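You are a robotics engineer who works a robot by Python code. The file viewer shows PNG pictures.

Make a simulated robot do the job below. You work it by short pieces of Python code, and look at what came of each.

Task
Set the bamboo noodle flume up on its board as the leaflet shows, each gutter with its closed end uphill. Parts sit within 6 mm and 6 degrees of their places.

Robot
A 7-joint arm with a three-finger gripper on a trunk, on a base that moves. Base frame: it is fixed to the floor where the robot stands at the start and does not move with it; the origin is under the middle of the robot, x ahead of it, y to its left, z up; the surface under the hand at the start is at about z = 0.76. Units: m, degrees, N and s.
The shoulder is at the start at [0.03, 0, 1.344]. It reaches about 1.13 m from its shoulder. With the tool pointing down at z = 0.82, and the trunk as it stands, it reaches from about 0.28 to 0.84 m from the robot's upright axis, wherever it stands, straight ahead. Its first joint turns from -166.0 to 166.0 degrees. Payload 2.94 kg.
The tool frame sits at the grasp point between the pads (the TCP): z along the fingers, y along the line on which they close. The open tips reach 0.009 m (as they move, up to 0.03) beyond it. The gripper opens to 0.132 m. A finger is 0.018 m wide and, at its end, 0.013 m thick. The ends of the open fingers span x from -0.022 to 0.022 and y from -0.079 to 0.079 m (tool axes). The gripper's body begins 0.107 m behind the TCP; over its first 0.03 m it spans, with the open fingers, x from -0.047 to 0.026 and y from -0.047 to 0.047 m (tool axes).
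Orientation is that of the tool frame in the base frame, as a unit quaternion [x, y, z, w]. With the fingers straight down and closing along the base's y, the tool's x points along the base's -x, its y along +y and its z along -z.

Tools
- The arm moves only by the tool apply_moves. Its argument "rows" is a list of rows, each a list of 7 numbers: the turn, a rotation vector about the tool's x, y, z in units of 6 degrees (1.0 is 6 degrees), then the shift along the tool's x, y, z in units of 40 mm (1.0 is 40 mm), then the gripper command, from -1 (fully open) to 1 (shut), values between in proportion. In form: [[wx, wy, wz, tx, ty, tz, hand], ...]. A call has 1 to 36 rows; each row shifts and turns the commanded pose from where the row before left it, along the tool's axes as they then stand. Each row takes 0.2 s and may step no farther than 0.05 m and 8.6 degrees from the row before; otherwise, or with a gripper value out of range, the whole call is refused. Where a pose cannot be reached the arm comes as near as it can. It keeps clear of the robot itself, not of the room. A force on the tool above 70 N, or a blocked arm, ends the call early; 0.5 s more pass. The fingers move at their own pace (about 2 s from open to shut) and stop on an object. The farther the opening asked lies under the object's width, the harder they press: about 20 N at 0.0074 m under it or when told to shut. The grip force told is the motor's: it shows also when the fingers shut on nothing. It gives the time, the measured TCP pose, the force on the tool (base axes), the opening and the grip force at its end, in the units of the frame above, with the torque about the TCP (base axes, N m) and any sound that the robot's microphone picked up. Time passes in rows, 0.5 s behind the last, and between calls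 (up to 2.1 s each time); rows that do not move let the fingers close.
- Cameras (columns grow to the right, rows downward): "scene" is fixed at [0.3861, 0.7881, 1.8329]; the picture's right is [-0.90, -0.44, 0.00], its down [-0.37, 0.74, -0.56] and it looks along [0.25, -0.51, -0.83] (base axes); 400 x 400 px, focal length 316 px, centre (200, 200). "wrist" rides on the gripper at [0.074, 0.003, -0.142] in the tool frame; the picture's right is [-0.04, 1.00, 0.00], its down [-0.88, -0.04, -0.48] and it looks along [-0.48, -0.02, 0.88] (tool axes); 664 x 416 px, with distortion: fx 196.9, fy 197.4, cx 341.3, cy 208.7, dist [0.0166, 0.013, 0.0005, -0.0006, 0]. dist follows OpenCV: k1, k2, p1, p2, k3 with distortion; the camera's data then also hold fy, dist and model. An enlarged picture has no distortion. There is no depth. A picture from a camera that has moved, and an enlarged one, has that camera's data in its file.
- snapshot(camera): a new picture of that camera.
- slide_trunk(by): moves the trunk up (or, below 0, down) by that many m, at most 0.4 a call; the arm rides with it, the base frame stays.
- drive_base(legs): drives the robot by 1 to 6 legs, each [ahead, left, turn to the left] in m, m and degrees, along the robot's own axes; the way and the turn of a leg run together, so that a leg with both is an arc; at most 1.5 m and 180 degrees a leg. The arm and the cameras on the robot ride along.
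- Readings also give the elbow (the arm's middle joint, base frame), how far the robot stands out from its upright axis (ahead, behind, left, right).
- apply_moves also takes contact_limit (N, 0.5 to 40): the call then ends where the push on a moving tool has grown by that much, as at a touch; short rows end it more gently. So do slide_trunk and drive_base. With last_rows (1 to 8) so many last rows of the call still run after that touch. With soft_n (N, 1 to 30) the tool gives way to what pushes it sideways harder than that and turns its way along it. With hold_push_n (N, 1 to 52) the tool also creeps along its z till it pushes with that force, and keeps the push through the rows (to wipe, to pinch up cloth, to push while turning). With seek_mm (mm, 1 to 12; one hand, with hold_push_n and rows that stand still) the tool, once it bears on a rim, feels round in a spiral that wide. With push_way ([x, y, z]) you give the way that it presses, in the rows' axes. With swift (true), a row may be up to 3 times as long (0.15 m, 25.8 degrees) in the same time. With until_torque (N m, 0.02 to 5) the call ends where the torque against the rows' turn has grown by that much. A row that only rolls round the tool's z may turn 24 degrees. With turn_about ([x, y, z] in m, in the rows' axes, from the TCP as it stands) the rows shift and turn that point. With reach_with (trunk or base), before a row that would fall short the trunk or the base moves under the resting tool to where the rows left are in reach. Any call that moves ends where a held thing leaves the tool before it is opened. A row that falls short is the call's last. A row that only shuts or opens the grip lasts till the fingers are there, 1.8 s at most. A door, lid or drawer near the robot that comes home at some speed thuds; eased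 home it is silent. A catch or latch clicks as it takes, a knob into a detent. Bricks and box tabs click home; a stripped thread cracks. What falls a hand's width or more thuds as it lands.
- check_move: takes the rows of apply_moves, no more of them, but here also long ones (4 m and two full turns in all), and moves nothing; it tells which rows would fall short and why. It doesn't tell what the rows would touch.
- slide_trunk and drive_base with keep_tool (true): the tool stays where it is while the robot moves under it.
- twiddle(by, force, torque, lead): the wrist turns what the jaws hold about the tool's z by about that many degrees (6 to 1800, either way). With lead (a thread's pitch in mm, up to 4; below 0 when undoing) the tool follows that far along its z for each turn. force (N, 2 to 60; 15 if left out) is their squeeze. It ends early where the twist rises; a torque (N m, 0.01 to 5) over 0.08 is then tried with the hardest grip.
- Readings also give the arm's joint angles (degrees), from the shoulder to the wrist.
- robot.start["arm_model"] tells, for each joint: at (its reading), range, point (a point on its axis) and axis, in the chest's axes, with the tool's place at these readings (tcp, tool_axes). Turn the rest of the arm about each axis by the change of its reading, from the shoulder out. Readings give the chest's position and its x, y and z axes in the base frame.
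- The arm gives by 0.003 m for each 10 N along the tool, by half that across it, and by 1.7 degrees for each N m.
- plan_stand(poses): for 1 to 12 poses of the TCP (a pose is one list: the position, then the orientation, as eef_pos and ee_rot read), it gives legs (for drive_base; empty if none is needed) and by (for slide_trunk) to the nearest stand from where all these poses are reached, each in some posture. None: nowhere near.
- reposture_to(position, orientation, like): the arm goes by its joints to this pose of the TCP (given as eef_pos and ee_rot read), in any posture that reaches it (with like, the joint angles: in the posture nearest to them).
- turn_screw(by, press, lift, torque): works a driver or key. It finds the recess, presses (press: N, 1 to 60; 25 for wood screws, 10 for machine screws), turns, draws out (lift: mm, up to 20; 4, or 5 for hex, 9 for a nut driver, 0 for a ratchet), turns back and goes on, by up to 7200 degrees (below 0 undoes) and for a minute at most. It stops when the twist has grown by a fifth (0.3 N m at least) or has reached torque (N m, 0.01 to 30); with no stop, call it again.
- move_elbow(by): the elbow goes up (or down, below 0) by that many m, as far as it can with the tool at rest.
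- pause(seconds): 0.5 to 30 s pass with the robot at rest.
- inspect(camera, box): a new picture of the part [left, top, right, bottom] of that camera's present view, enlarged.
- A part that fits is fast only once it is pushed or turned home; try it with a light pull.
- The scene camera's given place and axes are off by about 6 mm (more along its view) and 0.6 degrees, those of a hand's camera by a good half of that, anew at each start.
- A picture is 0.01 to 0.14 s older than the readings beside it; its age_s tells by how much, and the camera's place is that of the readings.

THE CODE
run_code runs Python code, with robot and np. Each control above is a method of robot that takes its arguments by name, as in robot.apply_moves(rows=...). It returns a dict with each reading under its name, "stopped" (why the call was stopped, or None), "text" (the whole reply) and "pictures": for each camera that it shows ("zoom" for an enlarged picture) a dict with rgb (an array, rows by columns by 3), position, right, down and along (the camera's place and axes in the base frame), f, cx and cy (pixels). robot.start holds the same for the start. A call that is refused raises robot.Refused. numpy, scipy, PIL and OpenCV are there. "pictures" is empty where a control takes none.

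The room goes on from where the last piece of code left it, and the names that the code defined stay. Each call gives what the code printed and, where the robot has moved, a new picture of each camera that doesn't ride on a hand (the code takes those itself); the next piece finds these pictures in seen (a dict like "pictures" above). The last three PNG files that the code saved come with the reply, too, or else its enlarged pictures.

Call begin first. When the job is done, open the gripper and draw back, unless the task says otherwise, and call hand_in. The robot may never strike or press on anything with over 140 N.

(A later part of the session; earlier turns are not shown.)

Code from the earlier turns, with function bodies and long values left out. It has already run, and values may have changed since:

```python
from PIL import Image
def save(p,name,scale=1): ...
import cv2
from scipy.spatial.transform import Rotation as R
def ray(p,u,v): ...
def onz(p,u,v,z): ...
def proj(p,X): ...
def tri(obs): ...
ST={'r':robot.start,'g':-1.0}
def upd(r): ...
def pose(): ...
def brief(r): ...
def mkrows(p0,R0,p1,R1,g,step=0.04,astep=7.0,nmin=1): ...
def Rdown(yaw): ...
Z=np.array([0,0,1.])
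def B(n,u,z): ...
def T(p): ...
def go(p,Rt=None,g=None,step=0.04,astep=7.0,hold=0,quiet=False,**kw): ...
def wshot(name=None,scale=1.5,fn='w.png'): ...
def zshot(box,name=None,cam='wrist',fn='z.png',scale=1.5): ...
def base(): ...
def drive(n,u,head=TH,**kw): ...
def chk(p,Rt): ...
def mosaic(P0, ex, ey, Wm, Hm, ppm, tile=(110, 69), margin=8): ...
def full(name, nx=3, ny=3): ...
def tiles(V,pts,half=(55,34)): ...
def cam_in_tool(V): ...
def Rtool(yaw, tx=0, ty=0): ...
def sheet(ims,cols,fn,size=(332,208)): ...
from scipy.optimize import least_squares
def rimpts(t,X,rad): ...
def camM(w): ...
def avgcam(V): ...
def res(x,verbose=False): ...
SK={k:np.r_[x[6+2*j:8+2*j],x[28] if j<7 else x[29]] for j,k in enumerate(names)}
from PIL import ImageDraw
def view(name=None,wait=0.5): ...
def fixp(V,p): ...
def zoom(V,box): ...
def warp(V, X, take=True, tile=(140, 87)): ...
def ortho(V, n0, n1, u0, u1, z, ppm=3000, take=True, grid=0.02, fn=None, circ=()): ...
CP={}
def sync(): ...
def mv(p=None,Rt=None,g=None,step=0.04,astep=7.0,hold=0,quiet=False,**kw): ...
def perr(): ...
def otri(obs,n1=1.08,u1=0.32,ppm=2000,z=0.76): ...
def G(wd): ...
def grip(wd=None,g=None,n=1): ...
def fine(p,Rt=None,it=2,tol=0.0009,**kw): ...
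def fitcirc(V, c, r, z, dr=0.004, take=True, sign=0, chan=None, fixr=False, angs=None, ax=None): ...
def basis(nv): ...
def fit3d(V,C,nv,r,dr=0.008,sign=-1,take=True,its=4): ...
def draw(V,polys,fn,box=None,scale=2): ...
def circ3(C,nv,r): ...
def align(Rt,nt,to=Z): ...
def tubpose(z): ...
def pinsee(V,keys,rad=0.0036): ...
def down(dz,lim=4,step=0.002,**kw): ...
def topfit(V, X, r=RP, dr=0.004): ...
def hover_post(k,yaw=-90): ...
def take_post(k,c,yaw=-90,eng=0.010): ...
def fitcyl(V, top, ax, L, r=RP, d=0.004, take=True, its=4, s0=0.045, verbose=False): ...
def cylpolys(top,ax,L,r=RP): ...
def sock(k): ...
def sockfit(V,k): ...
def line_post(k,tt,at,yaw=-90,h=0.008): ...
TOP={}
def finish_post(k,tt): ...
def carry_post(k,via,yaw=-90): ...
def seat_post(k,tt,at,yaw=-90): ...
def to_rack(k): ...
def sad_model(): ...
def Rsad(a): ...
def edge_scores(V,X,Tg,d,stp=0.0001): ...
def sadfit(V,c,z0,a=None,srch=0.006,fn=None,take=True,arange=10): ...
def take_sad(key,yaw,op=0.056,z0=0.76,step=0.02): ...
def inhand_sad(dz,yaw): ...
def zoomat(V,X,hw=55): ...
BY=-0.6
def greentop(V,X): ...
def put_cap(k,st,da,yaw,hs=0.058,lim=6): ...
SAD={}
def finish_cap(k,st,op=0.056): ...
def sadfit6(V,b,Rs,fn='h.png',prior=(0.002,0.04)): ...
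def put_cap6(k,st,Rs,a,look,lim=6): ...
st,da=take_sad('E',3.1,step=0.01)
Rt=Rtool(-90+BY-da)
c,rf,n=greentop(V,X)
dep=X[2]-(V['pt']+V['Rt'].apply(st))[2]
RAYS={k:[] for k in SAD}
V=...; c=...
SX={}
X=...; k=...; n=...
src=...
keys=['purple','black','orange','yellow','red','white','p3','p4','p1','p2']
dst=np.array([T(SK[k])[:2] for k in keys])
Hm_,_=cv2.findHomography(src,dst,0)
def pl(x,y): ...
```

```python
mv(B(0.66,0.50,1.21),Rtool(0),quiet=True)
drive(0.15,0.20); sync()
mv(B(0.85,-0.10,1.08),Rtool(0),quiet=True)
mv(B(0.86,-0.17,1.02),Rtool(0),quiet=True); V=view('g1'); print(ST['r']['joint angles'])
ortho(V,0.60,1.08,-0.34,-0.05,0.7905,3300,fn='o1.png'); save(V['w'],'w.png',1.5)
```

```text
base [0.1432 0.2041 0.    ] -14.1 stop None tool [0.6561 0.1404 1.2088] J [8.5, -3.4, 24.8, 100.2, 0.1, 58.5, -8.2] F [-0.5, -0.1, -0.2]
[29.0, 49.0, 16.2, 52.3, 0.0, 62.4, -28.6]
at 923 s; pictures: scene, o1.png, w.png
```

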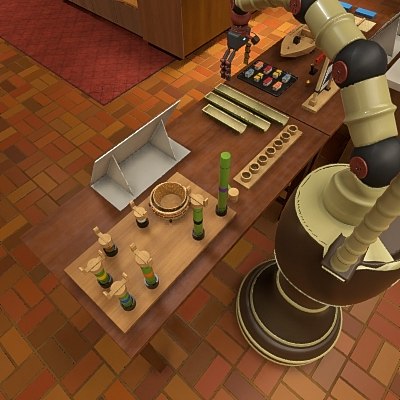

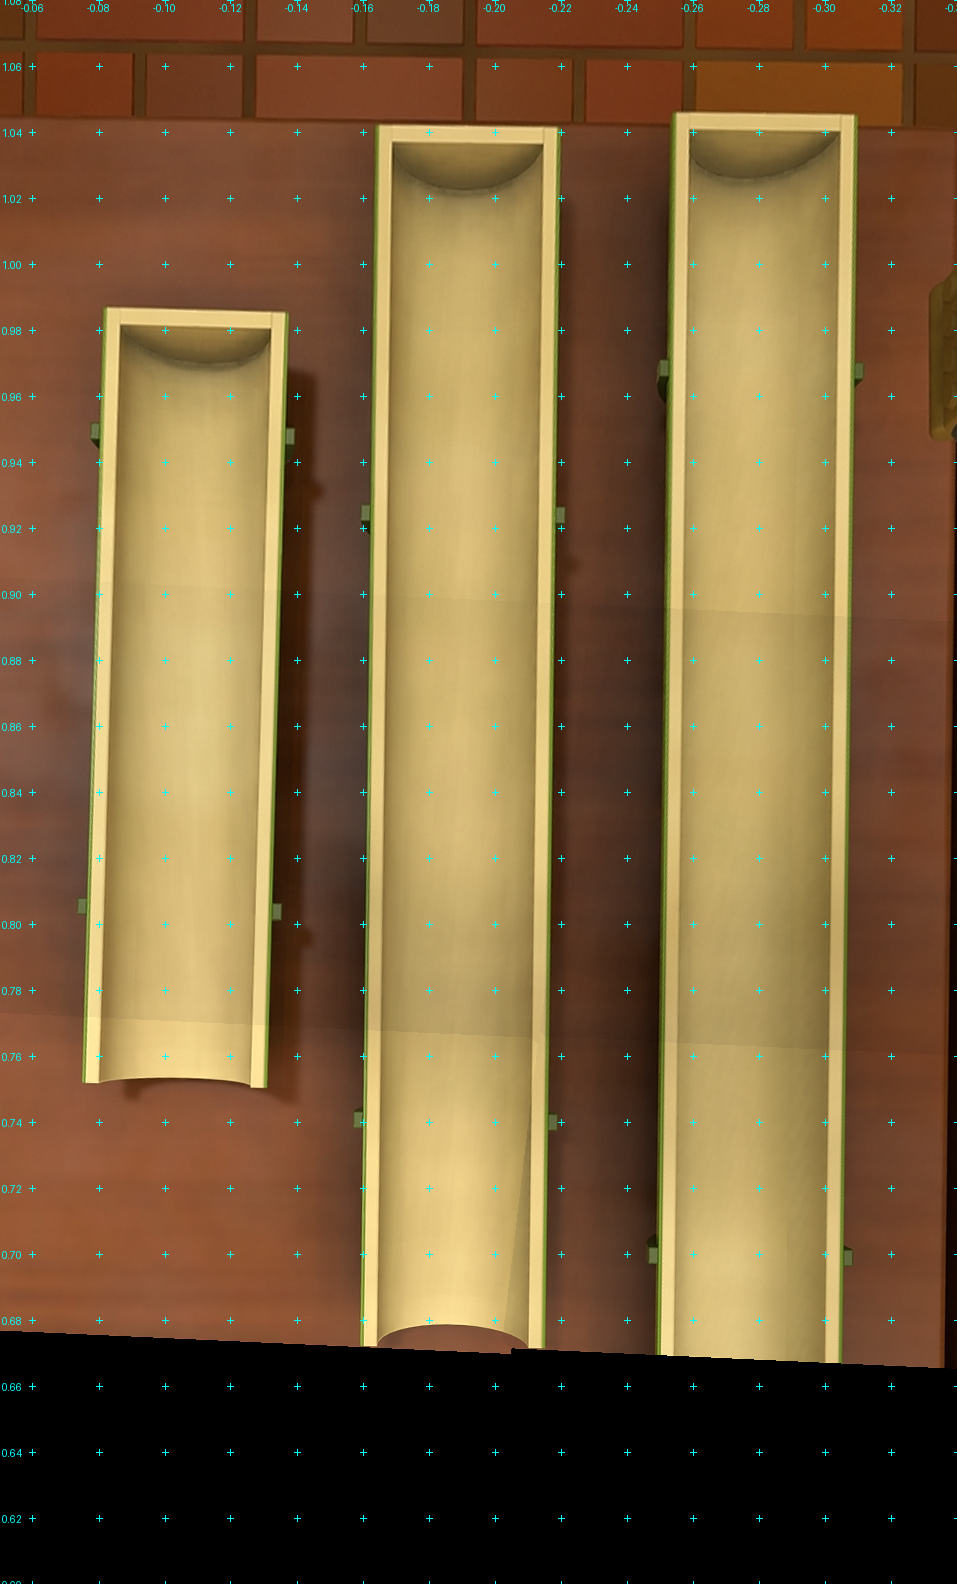

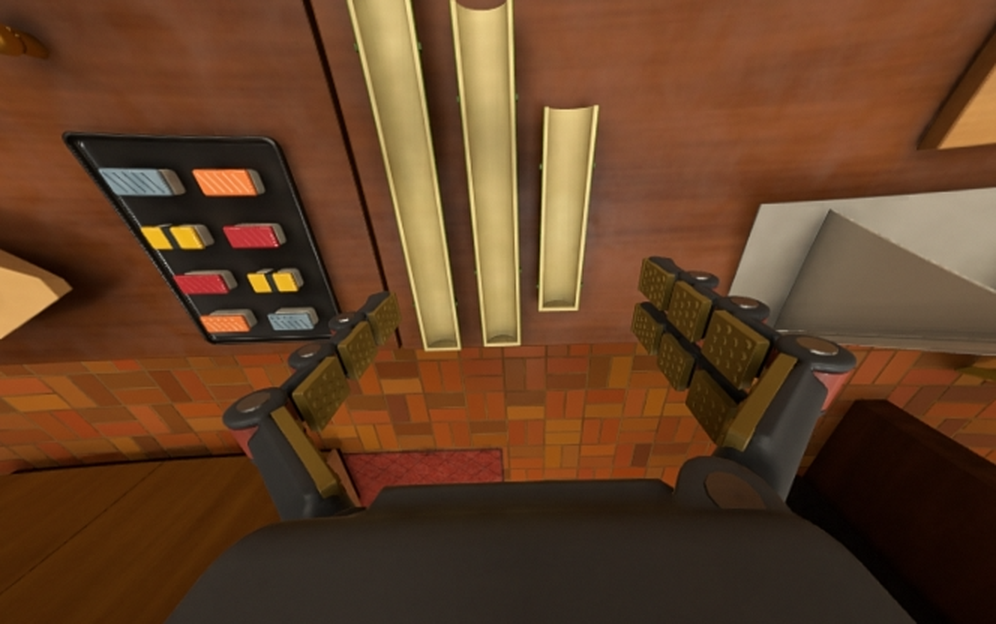

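```python
GM=dict(S=(0.072,0.1096,-0.1252),M=(0.092,0.2096,-0.1604),L=(0.1343,0.212,-0.208))
def gut_model(k):
    rg,xc,xo=GM[k];P=[];Tg=[];Wt=[]
    def seg(a,b,n,w=1):
        a=np.array(a,float);b=np.array(b,float)
        for s in np.linspace(0.12,0.88,n): P.append(a+(b-a)*s);Tg.append((b-a)/np.linalg.norm(b-a));Wt.append(w)
    for sy in(-1,1):
        for x in np.arange(xo+0.004,xc-0.006,0.006):
            if abs(abs(x)-rg)>0.005:
                for y in(0.0271,0.0229): P.append([x,sy*y,0]);Tg.append([1,0,0]);Wt.append(0)
        seg([xo,sy*0.023,0],[xo,sy*0.027,0],4)
        for sx in(-1,1):
            for e in(-1,1): seg([sx*rg+e*0.0023,sy*0.0282,0],[sx*rg+e*0.0023,sy*0.0303,0],3)
    seg([xc,-0.026,0],[xc,0.026,0],10);seg([xc-0.005,-0.022,0],[xc-0.005,0.022,0],8)
    return np.array(P),np.array(Tg,float),np.array(Wt)
def gutfit(V,k,b,Rg,free=False,ds=(0.002,0.0015,0.001),fn=None,take=True,zs=0.0003):
    P,Tg,Wt=gut_model(k);b=np.array(b,float);b0=b.copy();R0=Rg
    if take:
        gx,gy=np.meshgrid(np.linspace(GM[k][2]-0.01,GM[k][1]+0.01,720),np.linspace(-0.035,0.035,96)); X=b+Rg.apply(np.c_[gx.ravel(),gy.ravel(),0*gx.ravel()]).reshape(96,720,3); warp(V,X,True,tile=(140,87))
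    for d in ds:
        X=b+Rg.apply(P);M,ss,sc=edge_scores(V,X,Rg.apply(Tg),d);kk=sc.argmax(1);ok=(kk>0)&(kk<len(ss)-1)&(sc.max(1)>0.006)
        dR=(Rg*R0.inv()).as_rotvec(); sr=0.05 if free else 0.002
        def f(x):
            e=((((x[:3]+np.cross(x[3:],X-b))*M).sum(1)-ss[kk])/0.00025)[ok]
            return np.r_[np.sign(e)*1.5*np.sqrt(np.log1p((e/1.5)**2)),(b-b0+x[:3])[2]/zs,(dR+x[3:])[:2]/sr]
        s=least_squares(f,np.zeros(6),x_scale=[1e-3]*3+[1e-2]*3);b=b+s.x[:3];Rg=R.from_rotvec(s.x[3:])*Rg
    inl=np.abs(s.fun[:-3])<1.6; n=(int((inl&(Wt[ok]==0)).sum()),int((inl&(Wt[ok]==1)).sum()))
    if fn:
        ppm=3500;xs=np.arange(GM[k][2]-0.015,GM[k][1]+0.015,1/ppm);ys=np.arange(0.05,-0.05,-1/ppm);gx,gy=np.meshgrid(xs,ys)
        im=Image.fromarray(warp(V,b+Rg.apply(np.c_[gx.ravel(),gy.ravel(),0*gx.ravel()]).reshape(*gx.shape,3),False));dr=ImageDraw.Draw(im)
        for q in P: x_,y_=(q[0]-xs[0])*ppm,(0.05-q[1])*ppm; dr.point([(x_,y_),(x_+1,y_),(x_,y_+1),(x_+1,y_+1)],fill=(255,0,255))
        im.save(fn)
    return b,Rg,n
def gdesc(b,Rg):
    x=T(Rg.apply([1,0,0]));y=T(Rg.apply([0,1,0])); return 'mid %s yaw %.2f slope %.2f roll %.2f'%(T(b),np.degrees(np.arctan2(x[1],x[0])),np.degrees(np.arcsin(x[2])),np.degrees(np.arcsin(y[2])))
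GP=dict(S=(B(0.8767,-0.1065,0.7905),Rsad(-1.6)),M=(B(0.8324,-0.1893,0.7905),Rsad(-0.7)),L=(B(0.8337,-0.279,0.7905),Rsad(-0.75)))
for k in GP:
    b,Rg,n=gutfit(V,k,*GP[k],take=False); GP[k]=(b,Rg); print(k,gdesc(b,Rg),n)
def gyaw(Rg): x=T(Rg.apply([1,0,0])); return np.degrees(np.arctan2(x[1],x[0]))
XG=dict(S=-0.002,M=0.029,L=0.007)
k='M'; b,Rg=GP[k]
V=fine(b+Rg.apply([XG[k],0,0.045]),Rtool(gyaw(Rg)),g=G(0.067),step=0.02,it=1)
b,Rg,n=gutfit(V,k,b,Rg,fn='o.png'); print(gdesc(b,Rg),n); save(V['w'],'w.png',1.5)
```

```text
S mid [ 0.8764 -0.1066  0.791 ] yaw -1.56 slope -0.09 roll 0.05 (102, 50)
M mid [ 0.8323 -0.1892  0.7904] yaw -0.72 slope 0.03 roll -0.02 (190, 42)
L mid [ 0.8336 -0.2791  0.7906] yaw -0.72 slope -0.00 roll 0.06 (212, 42)
fine [ 0.8617 -0.1886  0.8365] err [0.4 1.  1. ] [-0.02 -0.   -0.01] F [ 0.1 -0.4 -0.3] w 0.0665 J [ 30  65  18  44   0  53 -29]
mid [ 0.8316 -0.1907  0.7905] yaw -0.73 slope 0.11 roll -0.05 (166, 42)
at 927 s; pictures: scene, o.png, w.png
```

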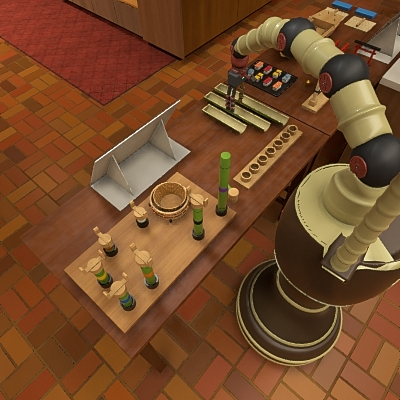

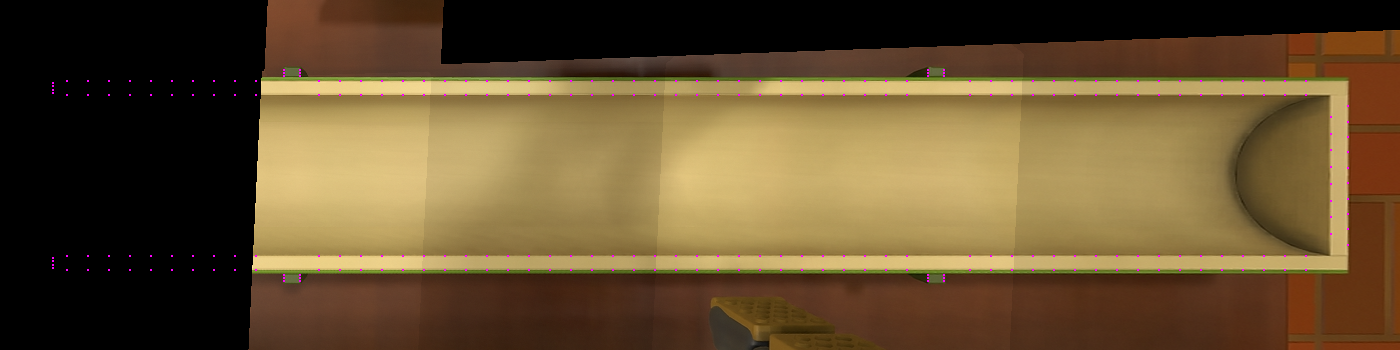

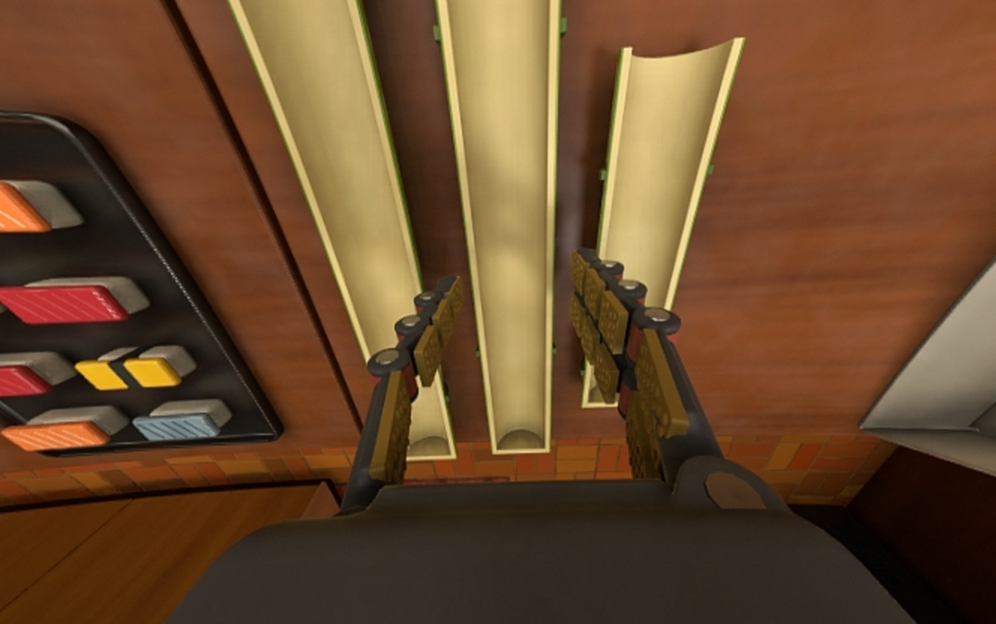

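```python
def take_gut(k,V,b,Rg):
    CP['p'],CP['R']=V['pt'],V['Rt']; Rt=Rtool(gyaw(Rg))
    r=mv(b+Rg.apply([XG[k],0,0.026]),Rt,step=0.003,contact_limit=4,quiet=True); assert not r['stopped']
    V=view(); b2,Rg2,n=gutfit(V,k,b,Rg); print('rel',np.round(Rg2.inv().apply(V['pt']-b2)*1000,1),n); assert n[0]>40 and np.linalg.norm(b2-b)<0.004
    CP['p'],CP['R']=V['pt'],V['Rt']
    r=mv(b2+Rg2.apply([XG[k],0,0.016]),Rt,step=0.002,contact_limit=4,quiet=True); assert not r['stopped']
    V=view(); gt=V['Rt'].inv().apply(b2-V['pt']); Rr=V['Rt'].inv()*Rg2
    r=grip(g=1,n=3); assert 0.05<r['grip_width']<0.06
    mv(CP['p']+[0,0,0.02],step=0.003,quiet=True); mv(CP['p']+[0,0,0.05],step=0.01,quiet=True)
    gt[1]=0.0002
    return inhand_gut(k,gt,Rr)
def inhand_gut(k,gt,Rr,fn='h.png'):
    V=view(wait=1); b,Rg,n=gutfit(V,k,V['pt']+V['Rt'].apply(gt),V['Rt']*Rr,free=True,ds=(0.003,0.002,0.0015,0.001),fn=fn,zs=0.001)
    g2=V['Rt'].inv().apply(b-V['pt']);R2=V['Rt'].inv()*Rg
    print('in hand',np.round(g2*1000,1),'was',np.round(gt*1000,1),'turned',np.round(np.degrees((R2*Rr.inv()).as_rotvec()),2),n,'w',V['gw'],'F',V['F'],'Tq',V['Tq']); print('   ',gdesc(b,Rg)); return g2,R2
gt,Rr=take_gut('M',V,b,Rg); save(ST['V']['w'],'w.png',1.5)
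```

```text
rel [27.8 -0.3 26.1] (164, 42)
grip 0.0569 19.5 F [-0.3 -1.5  0.6] 
in hand [29.3 -0.2 15. ] was [28.   0.2 15.2] turned [-0.11  0.28 -0.03] (178, 35) w 0.0569 F [-0.3  0.2 -0.9] Tq [0.01 0.   0.03]
    mid [ 0.8317 -0.1927  0.8598] yaw -0.71 slope -0.54 roll 0.31
at 937 s; pictures: scene, h.png, w.png
```

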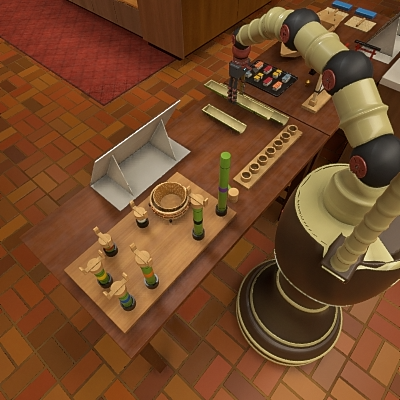

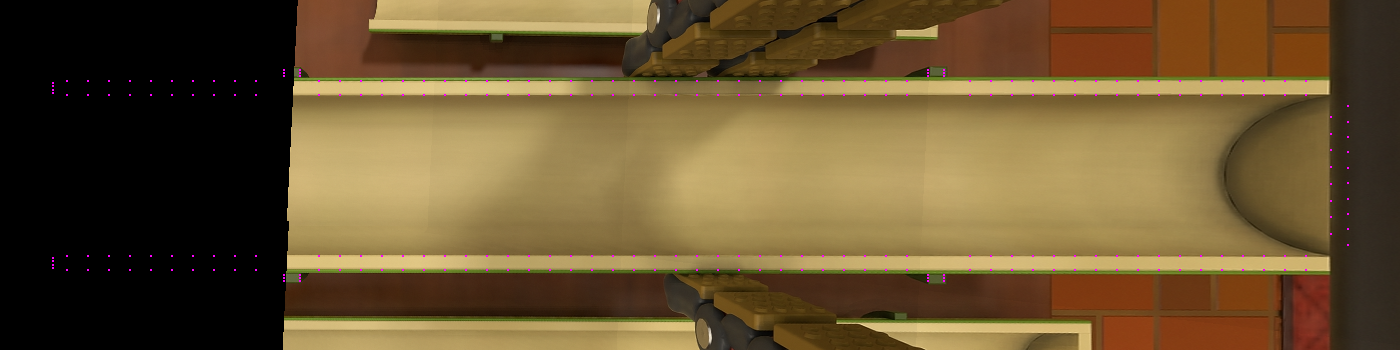

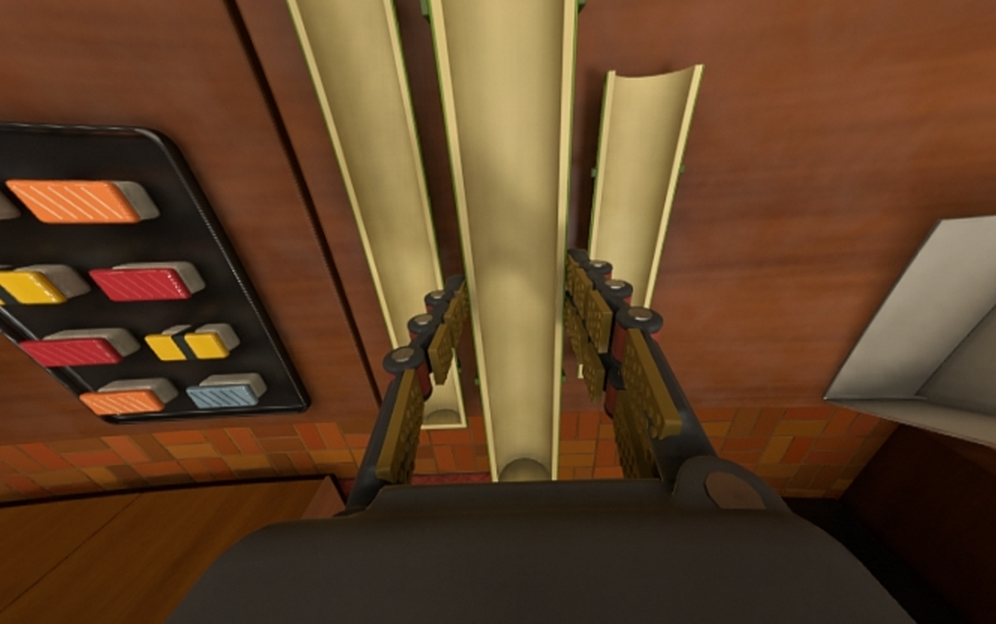

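```python
def gtarget(up,dn,along):
    a,b_=SX[up],SX[dn]; x=(a-b_)/np.linalg.norm(a-b_); y=np.cross(Z,x);y/=np.linalg.norm(y); Rg=R.from_matrix(np.array([x,y,np.cross(x,y)]).T)
    m=(a+b_)/2+[0,0,0.029+0.0288]; ax,val=along; m=m+x*(val-T(m)[ax])/T(x)[ax]
    return m,Rg
GT=dict(M=gtarget('red','white',(1,0.6246)),S=gtarget('blue','yellow',(0,0.6195)),L=gtarget('black','orange',(1,0.5753)))
for k in GT: print(k,gdesc(*GT[k]))
def gpose(k,gt,Rr,h=0): m,Rg=GT[k]; Rt=Rg*Rr.inv(); return m+[0,0,h]-Rt.apply(gt),Rt
mv(B(0.84,-0.18,0.97),step=0.02,quiet=True)
mv(B(0.76,-0.13,1.0),Rtool(0),step=0.02,quiet=True)
mv(B(0.75,-0.10,1.0),Rtool(89.4),step=0.02,astep=5,quiet=True)
mv(B(0.748,0.655,1.0),Rtool(89.4),step=0.025,quiet=True)
p,Rt=gpose('M',gt,Rr,0.045); V=fine(p,Rt,step=0.01,it=1)
gt,Rr=inhand_gut('M',gt,Rr); V=ST['V']
def sadpolys(k,a):
    X=SX[k];Rs_=Rsad(a); return [X+Rs_.apply([[sx*0.0338,-0.007,0.057],[sx*0.0378,-0.007,0.057],[sx*0.0378,0.007,0.057],[sx*0.0338,0.007,0.057],[sx*0.0338,-0.007,0.057]]) for sx in(-1,1)]
draw(V,sadpolys('white',BY)+sadpolys('red',BY),'w.png',box=[150,0,530,320])
```

```text
M mid [0.7474 0.6246 0.9027] yaw 89.26 slope 5.89 roll 0.00
S mid [0.6195 0.7916 0.9703] yaw 178.79 slope 5.84 roll 0.00
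L mid [0.5513 0.5753 1.0352] yaw -90.46 slope 5.68 roll 0.00
fine [0.7472 0.6527 0.9654] err [-0.3  0.6 -0.3] [0.16 0.31 0.02] F [ 0.  -0.2 -0.8] w 0.0569 J [-36  39  26  66   7  46 -58]
in hand [29.2 -0.2 15. ] was [29.3 -0.2 15. ] turned [-0.19 -0.    0.02] (179, 29) w 0.0569 F [-1.4 -0.5 -0.3] Tq [ 0.02 -0.01  0.  ]
    mid [0.747  0.6254 0.9473] yaw 89.23 slope 6.05 roll 0.50
at 957 s; pictures: scene, h.png, w.png
```

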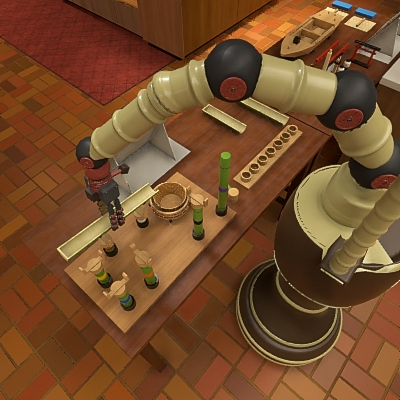

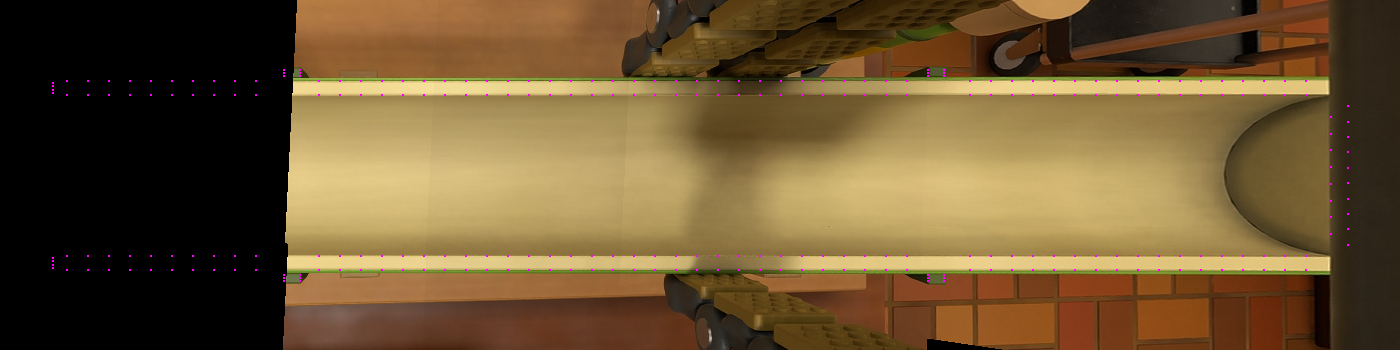

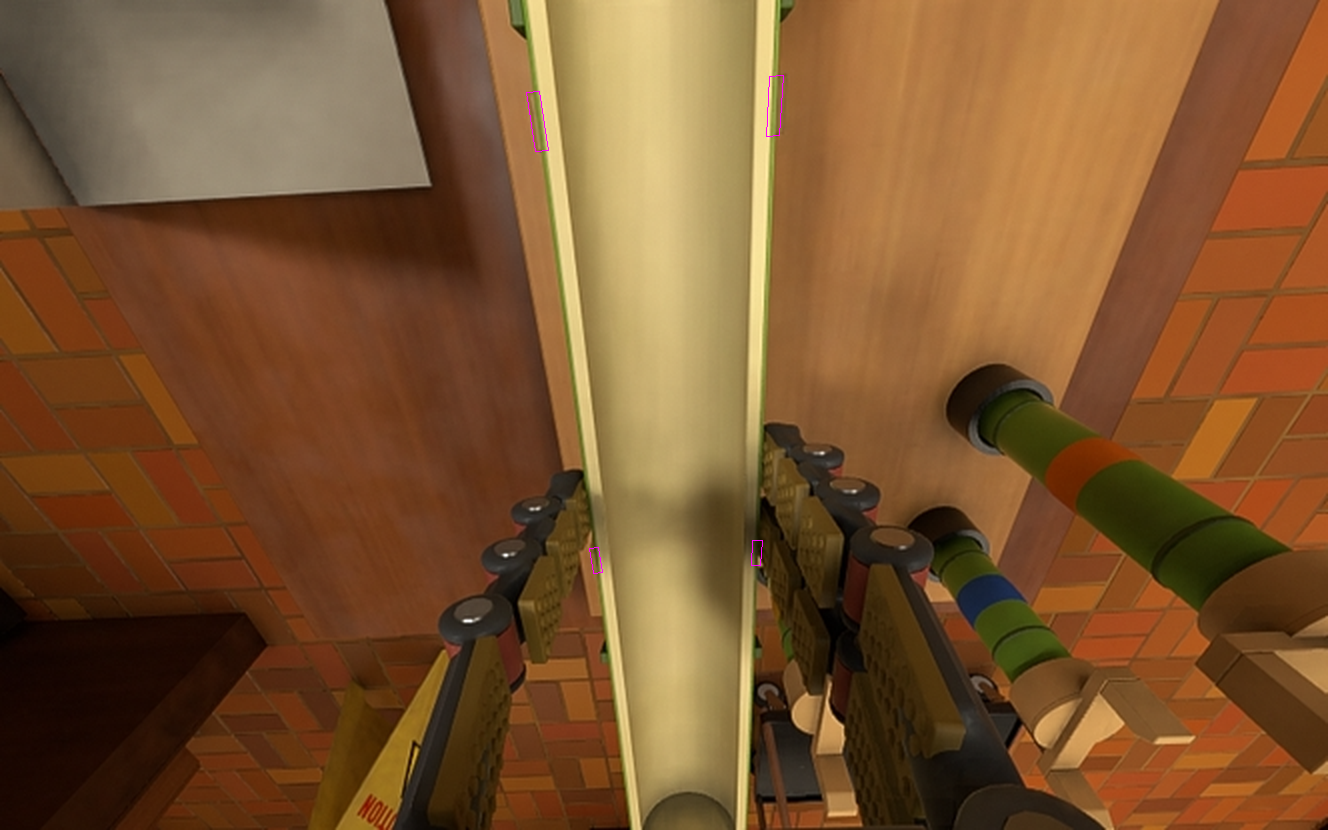

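```python
def lay(k,up,dn,a):
    p,Rt=gpose(k,gt,Rr,0.018); CP['p'],CP['R']=ST['V']['pt'],ST['V']['Rt']
    r=mv(p,Rt,step=0.003,contact_limit=4,quiet=True); assert not r['stopped']
    V=fine(p,Rt,it=2); draw(V,sadpolys(up,a)+sadpolys(dn,a),'w1.png',box=[150,0,530,320])
    V,t=down(0.026,lim=4,step=0.0012)
    b,Rg,n=gutfit(V,k,V['pt']+V['Rt'].apply(gt),V['Rt']*Rr,free=True,ds=(0.003,0.002,0.0015,0.001),zs=0.001); print(gdesc(b,Rg),n,'off',np.round(T(b-GT[k][0])*1000,1))
    draw(V,sadpolys(up,a)+sadpolys(dn,a),'w2.png',box=[150,0,530,320])
lay('M','red','white',BY)
```

```text
fine [0.7478 0.6508 0.9385] err [ 0.3 -1.2 -0.2] [-0.35  0.29  0.09] F [-0.3 -0.3 -1. ] w 0.0569 J [-36  41  27  65   7  44 -58]
down [0.7475 0.6509 0.9215] F [-0.   0.4  1. ] Tq [-0.02 -0.    0.01] w 0.0569 stopped in row 18: the force on the tool
mid [0.7473 0.6234 0.9037] yaw 89.29 slope 5.52 roll 0.06 (174, 32) off [-0.  -1.2  0.9]
at 967 s; pictures: scene, w1.png, w2.png
```

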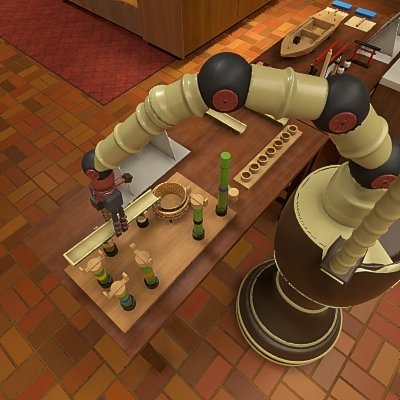

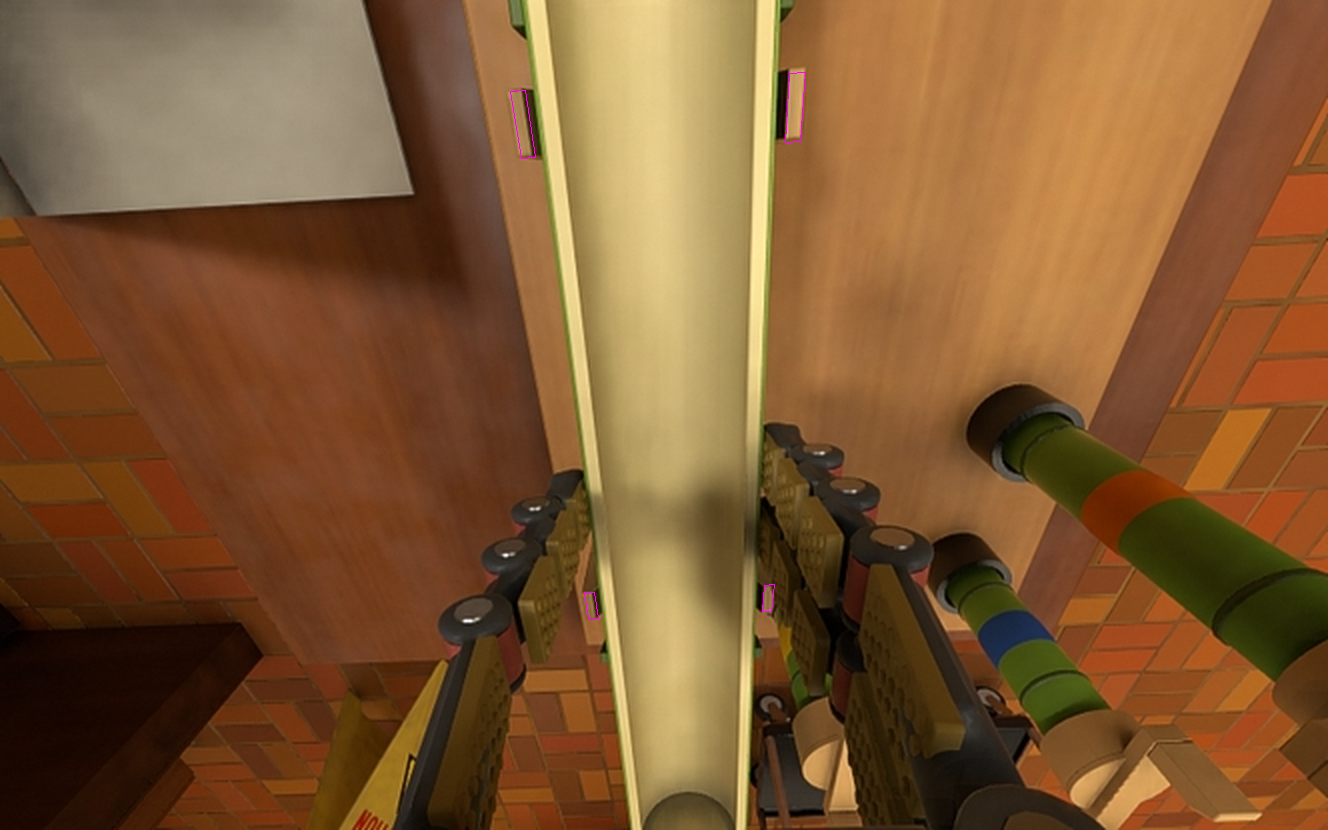

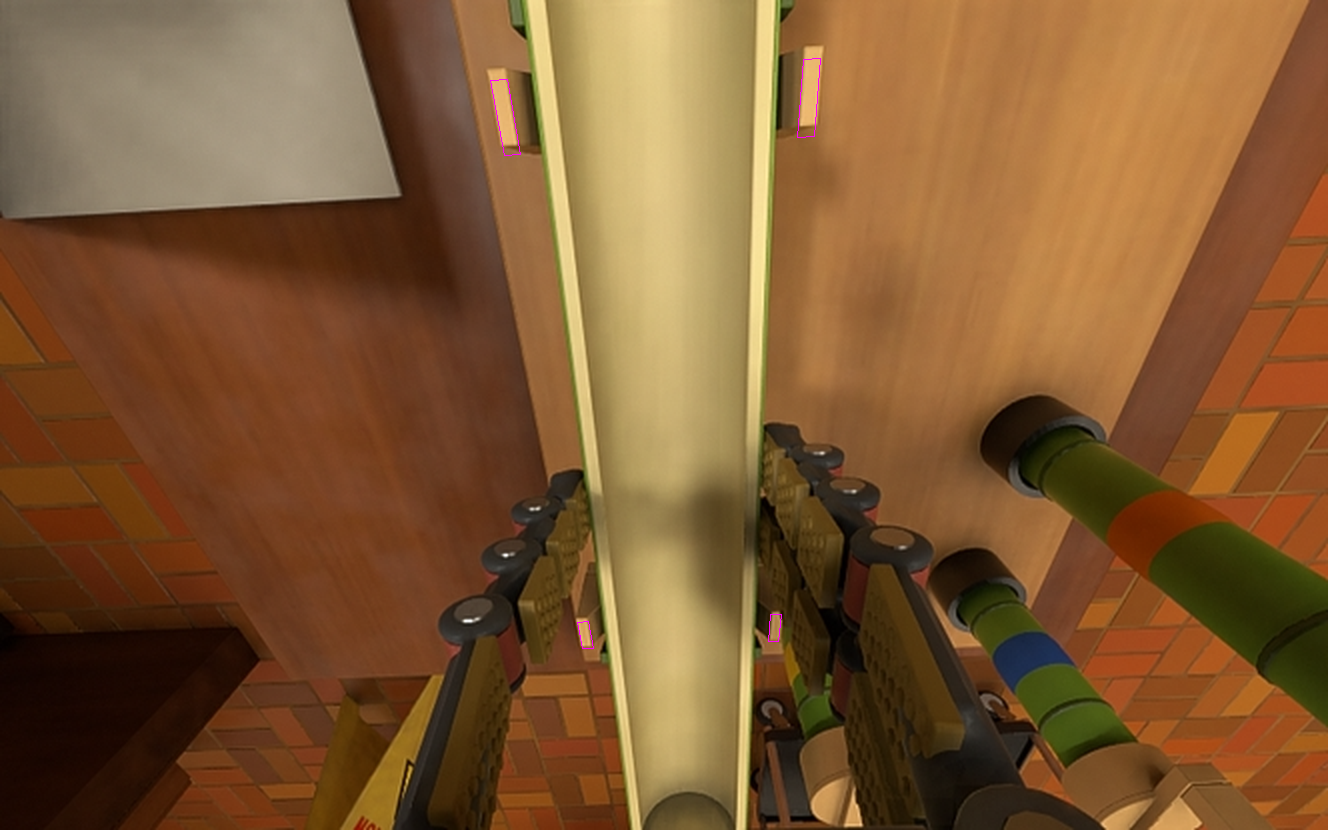

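```python
def let_go(k):
    grip(0.070,n=2); mv(CP['p']+[0,0,0.045],step=0.006,quiet=True); mv(CP['p']+[0,0,0.09],step=0.02,g=-1,quiet=True); V=view()
    b,Rg,n=gutfit(V,k,*GT[k],free=True,ds=(0.004,0.002,0.0015,0.001),zs=0.001,fn='g_%s.png'%k); print(k,gdesc(b,Rg),n,'off',np.round(T(b-GT[k][0])*1000,1))
let_go('M')
mv(B(0.72,0.62,1.2),Rtool(60),g=G(0.067),quiet=True)
mv(B(0.76,0.0,1.15),Rtool(0),quiet=True)
k='S'; b,Rg=GP[k]; XG['S']=-0.001
mv(b+Rg.apply([XG[k],0,0.13]),Rtool(gyaw(Rg)),quiet=True)
V=fine(b+Rg.apply([XG[k],0,0.045]),Rtool(gyaw(Rg)),g=G(0.067),step=0.02,it=1)
b,Rg,n=gutfit(V,k,b,Rg,fn='o.png',ds=(0.003,0.002,0.001)); print(gdesc(b,Rg),n); assert n[0]>60 and n[1]>20
gt,Rr=take_gut('S',V,b,Rg)
```

```text
grip 0.0698 0.1 F [ 0.1 -0.6  0.4] 
M mid [0.7473 0.623  0.9032] yaw 89.46 slope 6.04 roll -0.21 (193, 42) off [-0.  -1.6  0.5]
fine [ 0.8751 -0.106   0.8355] err [-0.3  0.7 -0.5] [ 0.18 -0.07  0.28] F [ 0.4 -0.6 -0.9] w 0.0667 J [ 25  60  22  50   0  48 -23]
mid [ 0.8759 -0.107   0.7905] yaw -1.62 slope -0.19 roll 0.02 (108, 49)
rel [ 0.3 -0.7 26.4] (125, 45)
grip 0.057 19.8 F [-0.3  0.  -0.2] 
in hand [-0.4 -0.2 15.9] was [-0.3  0.2 15.5] turned [ 0.11 -0.28  0.02] (136, 41) w 0.057 F [0.1 0.2 0. ] Tq [ 0.01 -0.03 -0.01]
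    mid [ 0.8756 -0.109   0.86  ] yaw -1.65 slope 0.23 roll -0.34
at 995 s; pictures: scene, g_M.png, o.png, h.png
```

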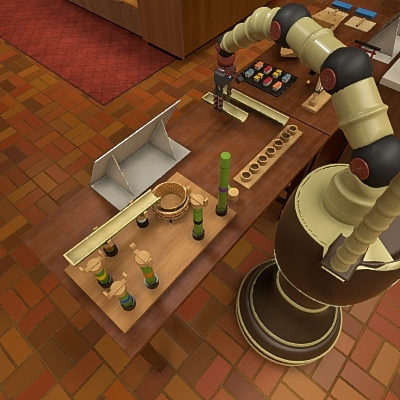

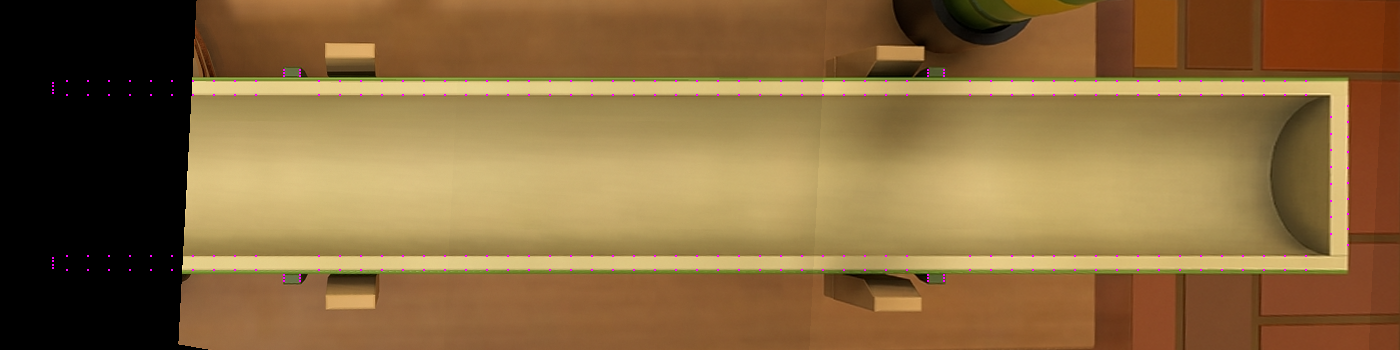

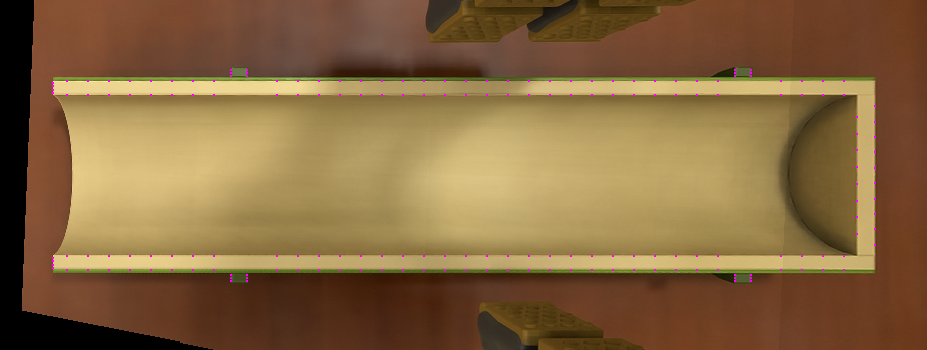

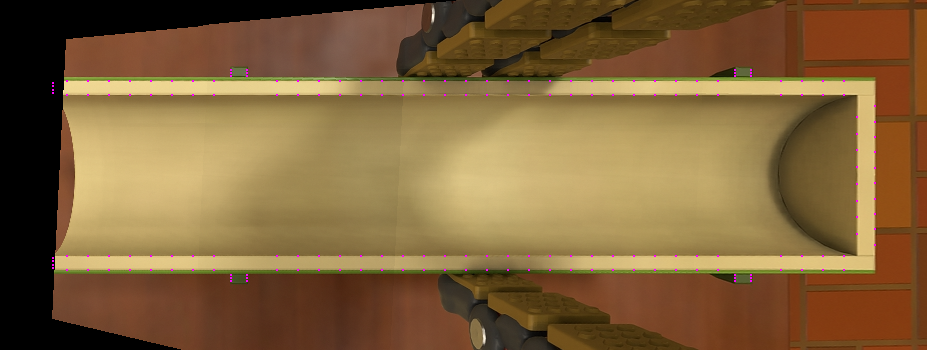

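```python
mv(B(0.85,-0.10,0.98),step=0.02,quiet=True)
mv(B(0.75,-0.06,1.09),Rtool(89),step=0.02,astep=5,quiet=True)
mv(B(0.74,0.60,1.10),step=0.025,quiet=True)
mv(B(0.68,0.79,1.10),step=0.025,quiet=True)
mv(B(0.64,0.79,1.10),Rtool(178.5),step=0.02,astep=5)
p,Rt=gpose('S',gt,Rr,0.048); V=fine(p,Rt,step=0.01,it=1)
gt,Rr=inhand_gut('S',gt,Rr); V=ST['V']
draw(V,sadpolys('blue',90+BY)+sadpolys('yellow',90+BY),'w.png',box=[150,0,530,320])
```

```text
T [0.6406 0.7892 1.0999] err [ 0.6 -0.8 -0.1] deg [-0.37  0.19 -0.08] F [ 0.5  0.  -0.6] w 0.057 gf 19.4 stop None J [ -51   38   18   59    0   65 -127]
fine [0.622  0.7913 1.0341] err [ 0.6 -0.1  0.1] [ 0.02  0.44 -0.15] F [ 0.1 -0.4 -1.2] w 0.057 J [ -51   42   20   59    5   63 -130]
in hand [-0.4 -0.1 15.8] was [-0.4 -0.2 15.9] turned [-0.04 -0.03  0.01] (129, 42) w 0.057 F [ 0.  -0.5 -0.4] Tq [ 0.01  0.01 -0.01]
    mid [0.62   0.7915 1.0184] yaw 178.63 slope 6.31 roll 0.04
at 1020 s; pictures: scene, h.png, w.png
```

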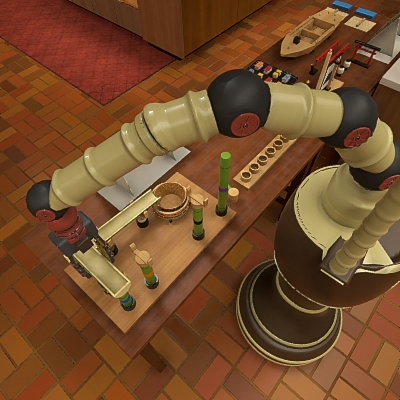

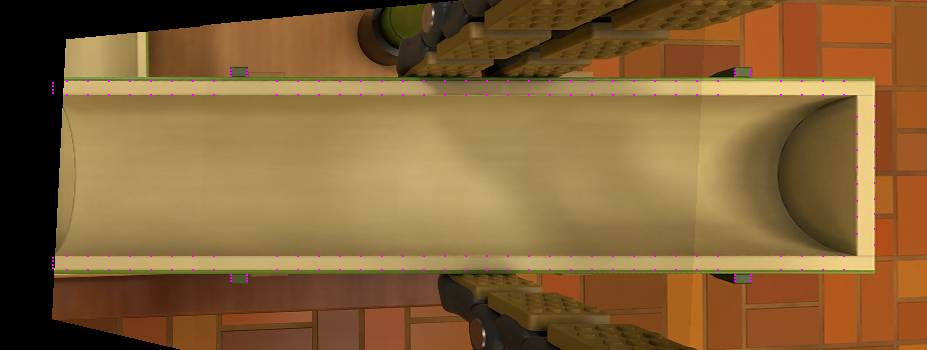

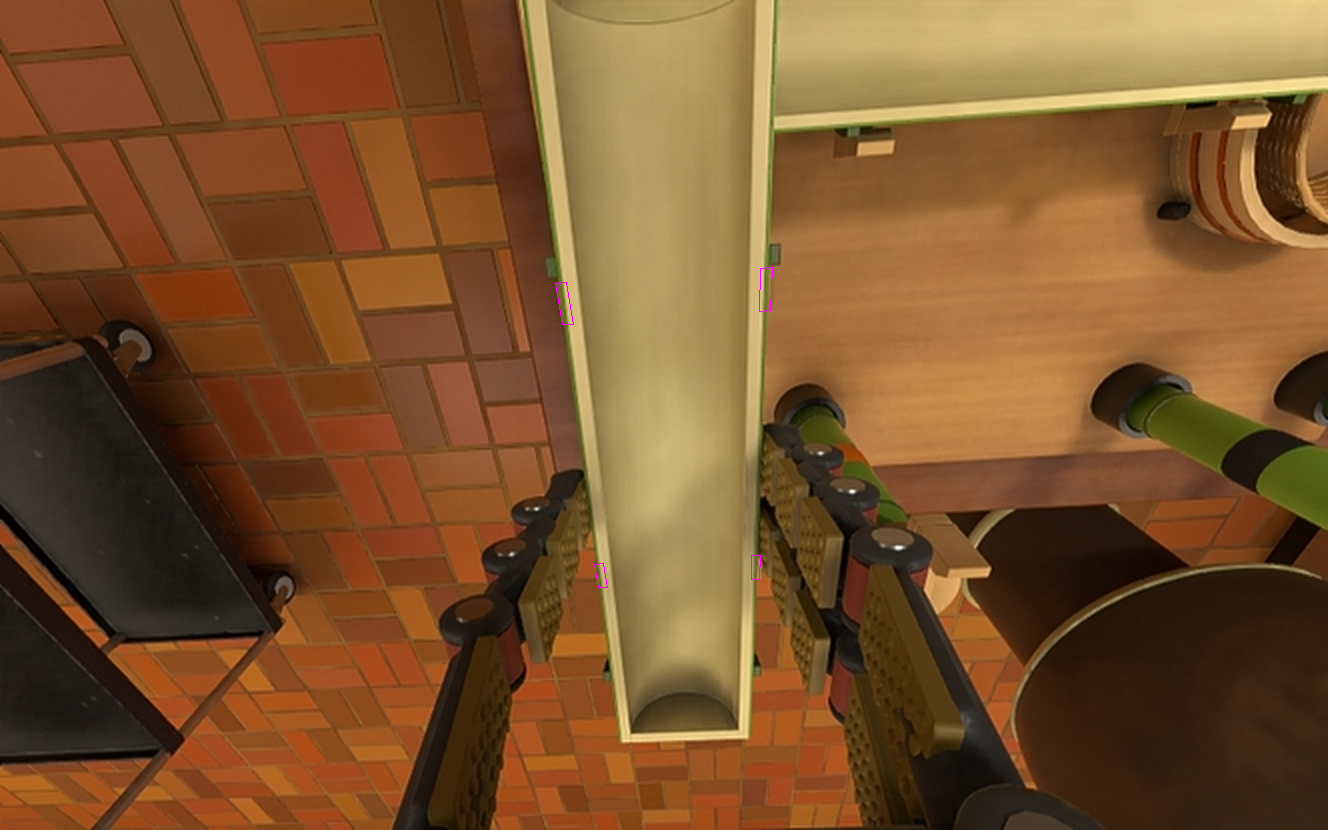

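```python
lay('S','blue','yellow',90+BY)
```

```text
fine [0.6215 0.7915 1.0035] err [ 0.1  0.1 -0.5] [-0.37  0.08 -0.13] F [ 0.1 -0.4 -1.4] w 0.057 J [ -51   44   21   58    5   61 -130]
down [0.6213 0.7913 0.9867] F [ 0.8 -0.4  1.2] Tq [0.01 0.01 0.05] w 0.057 stopped in row 17: the force on the tool
mid [0.6193 0.7914 0.9711] yaw 178.58 slope 6.01 roll 0.26 (124, 42) off [-0.2 -0.2  0.8]
at 1030 s; pictures: scene, w1.png, w2.png
```

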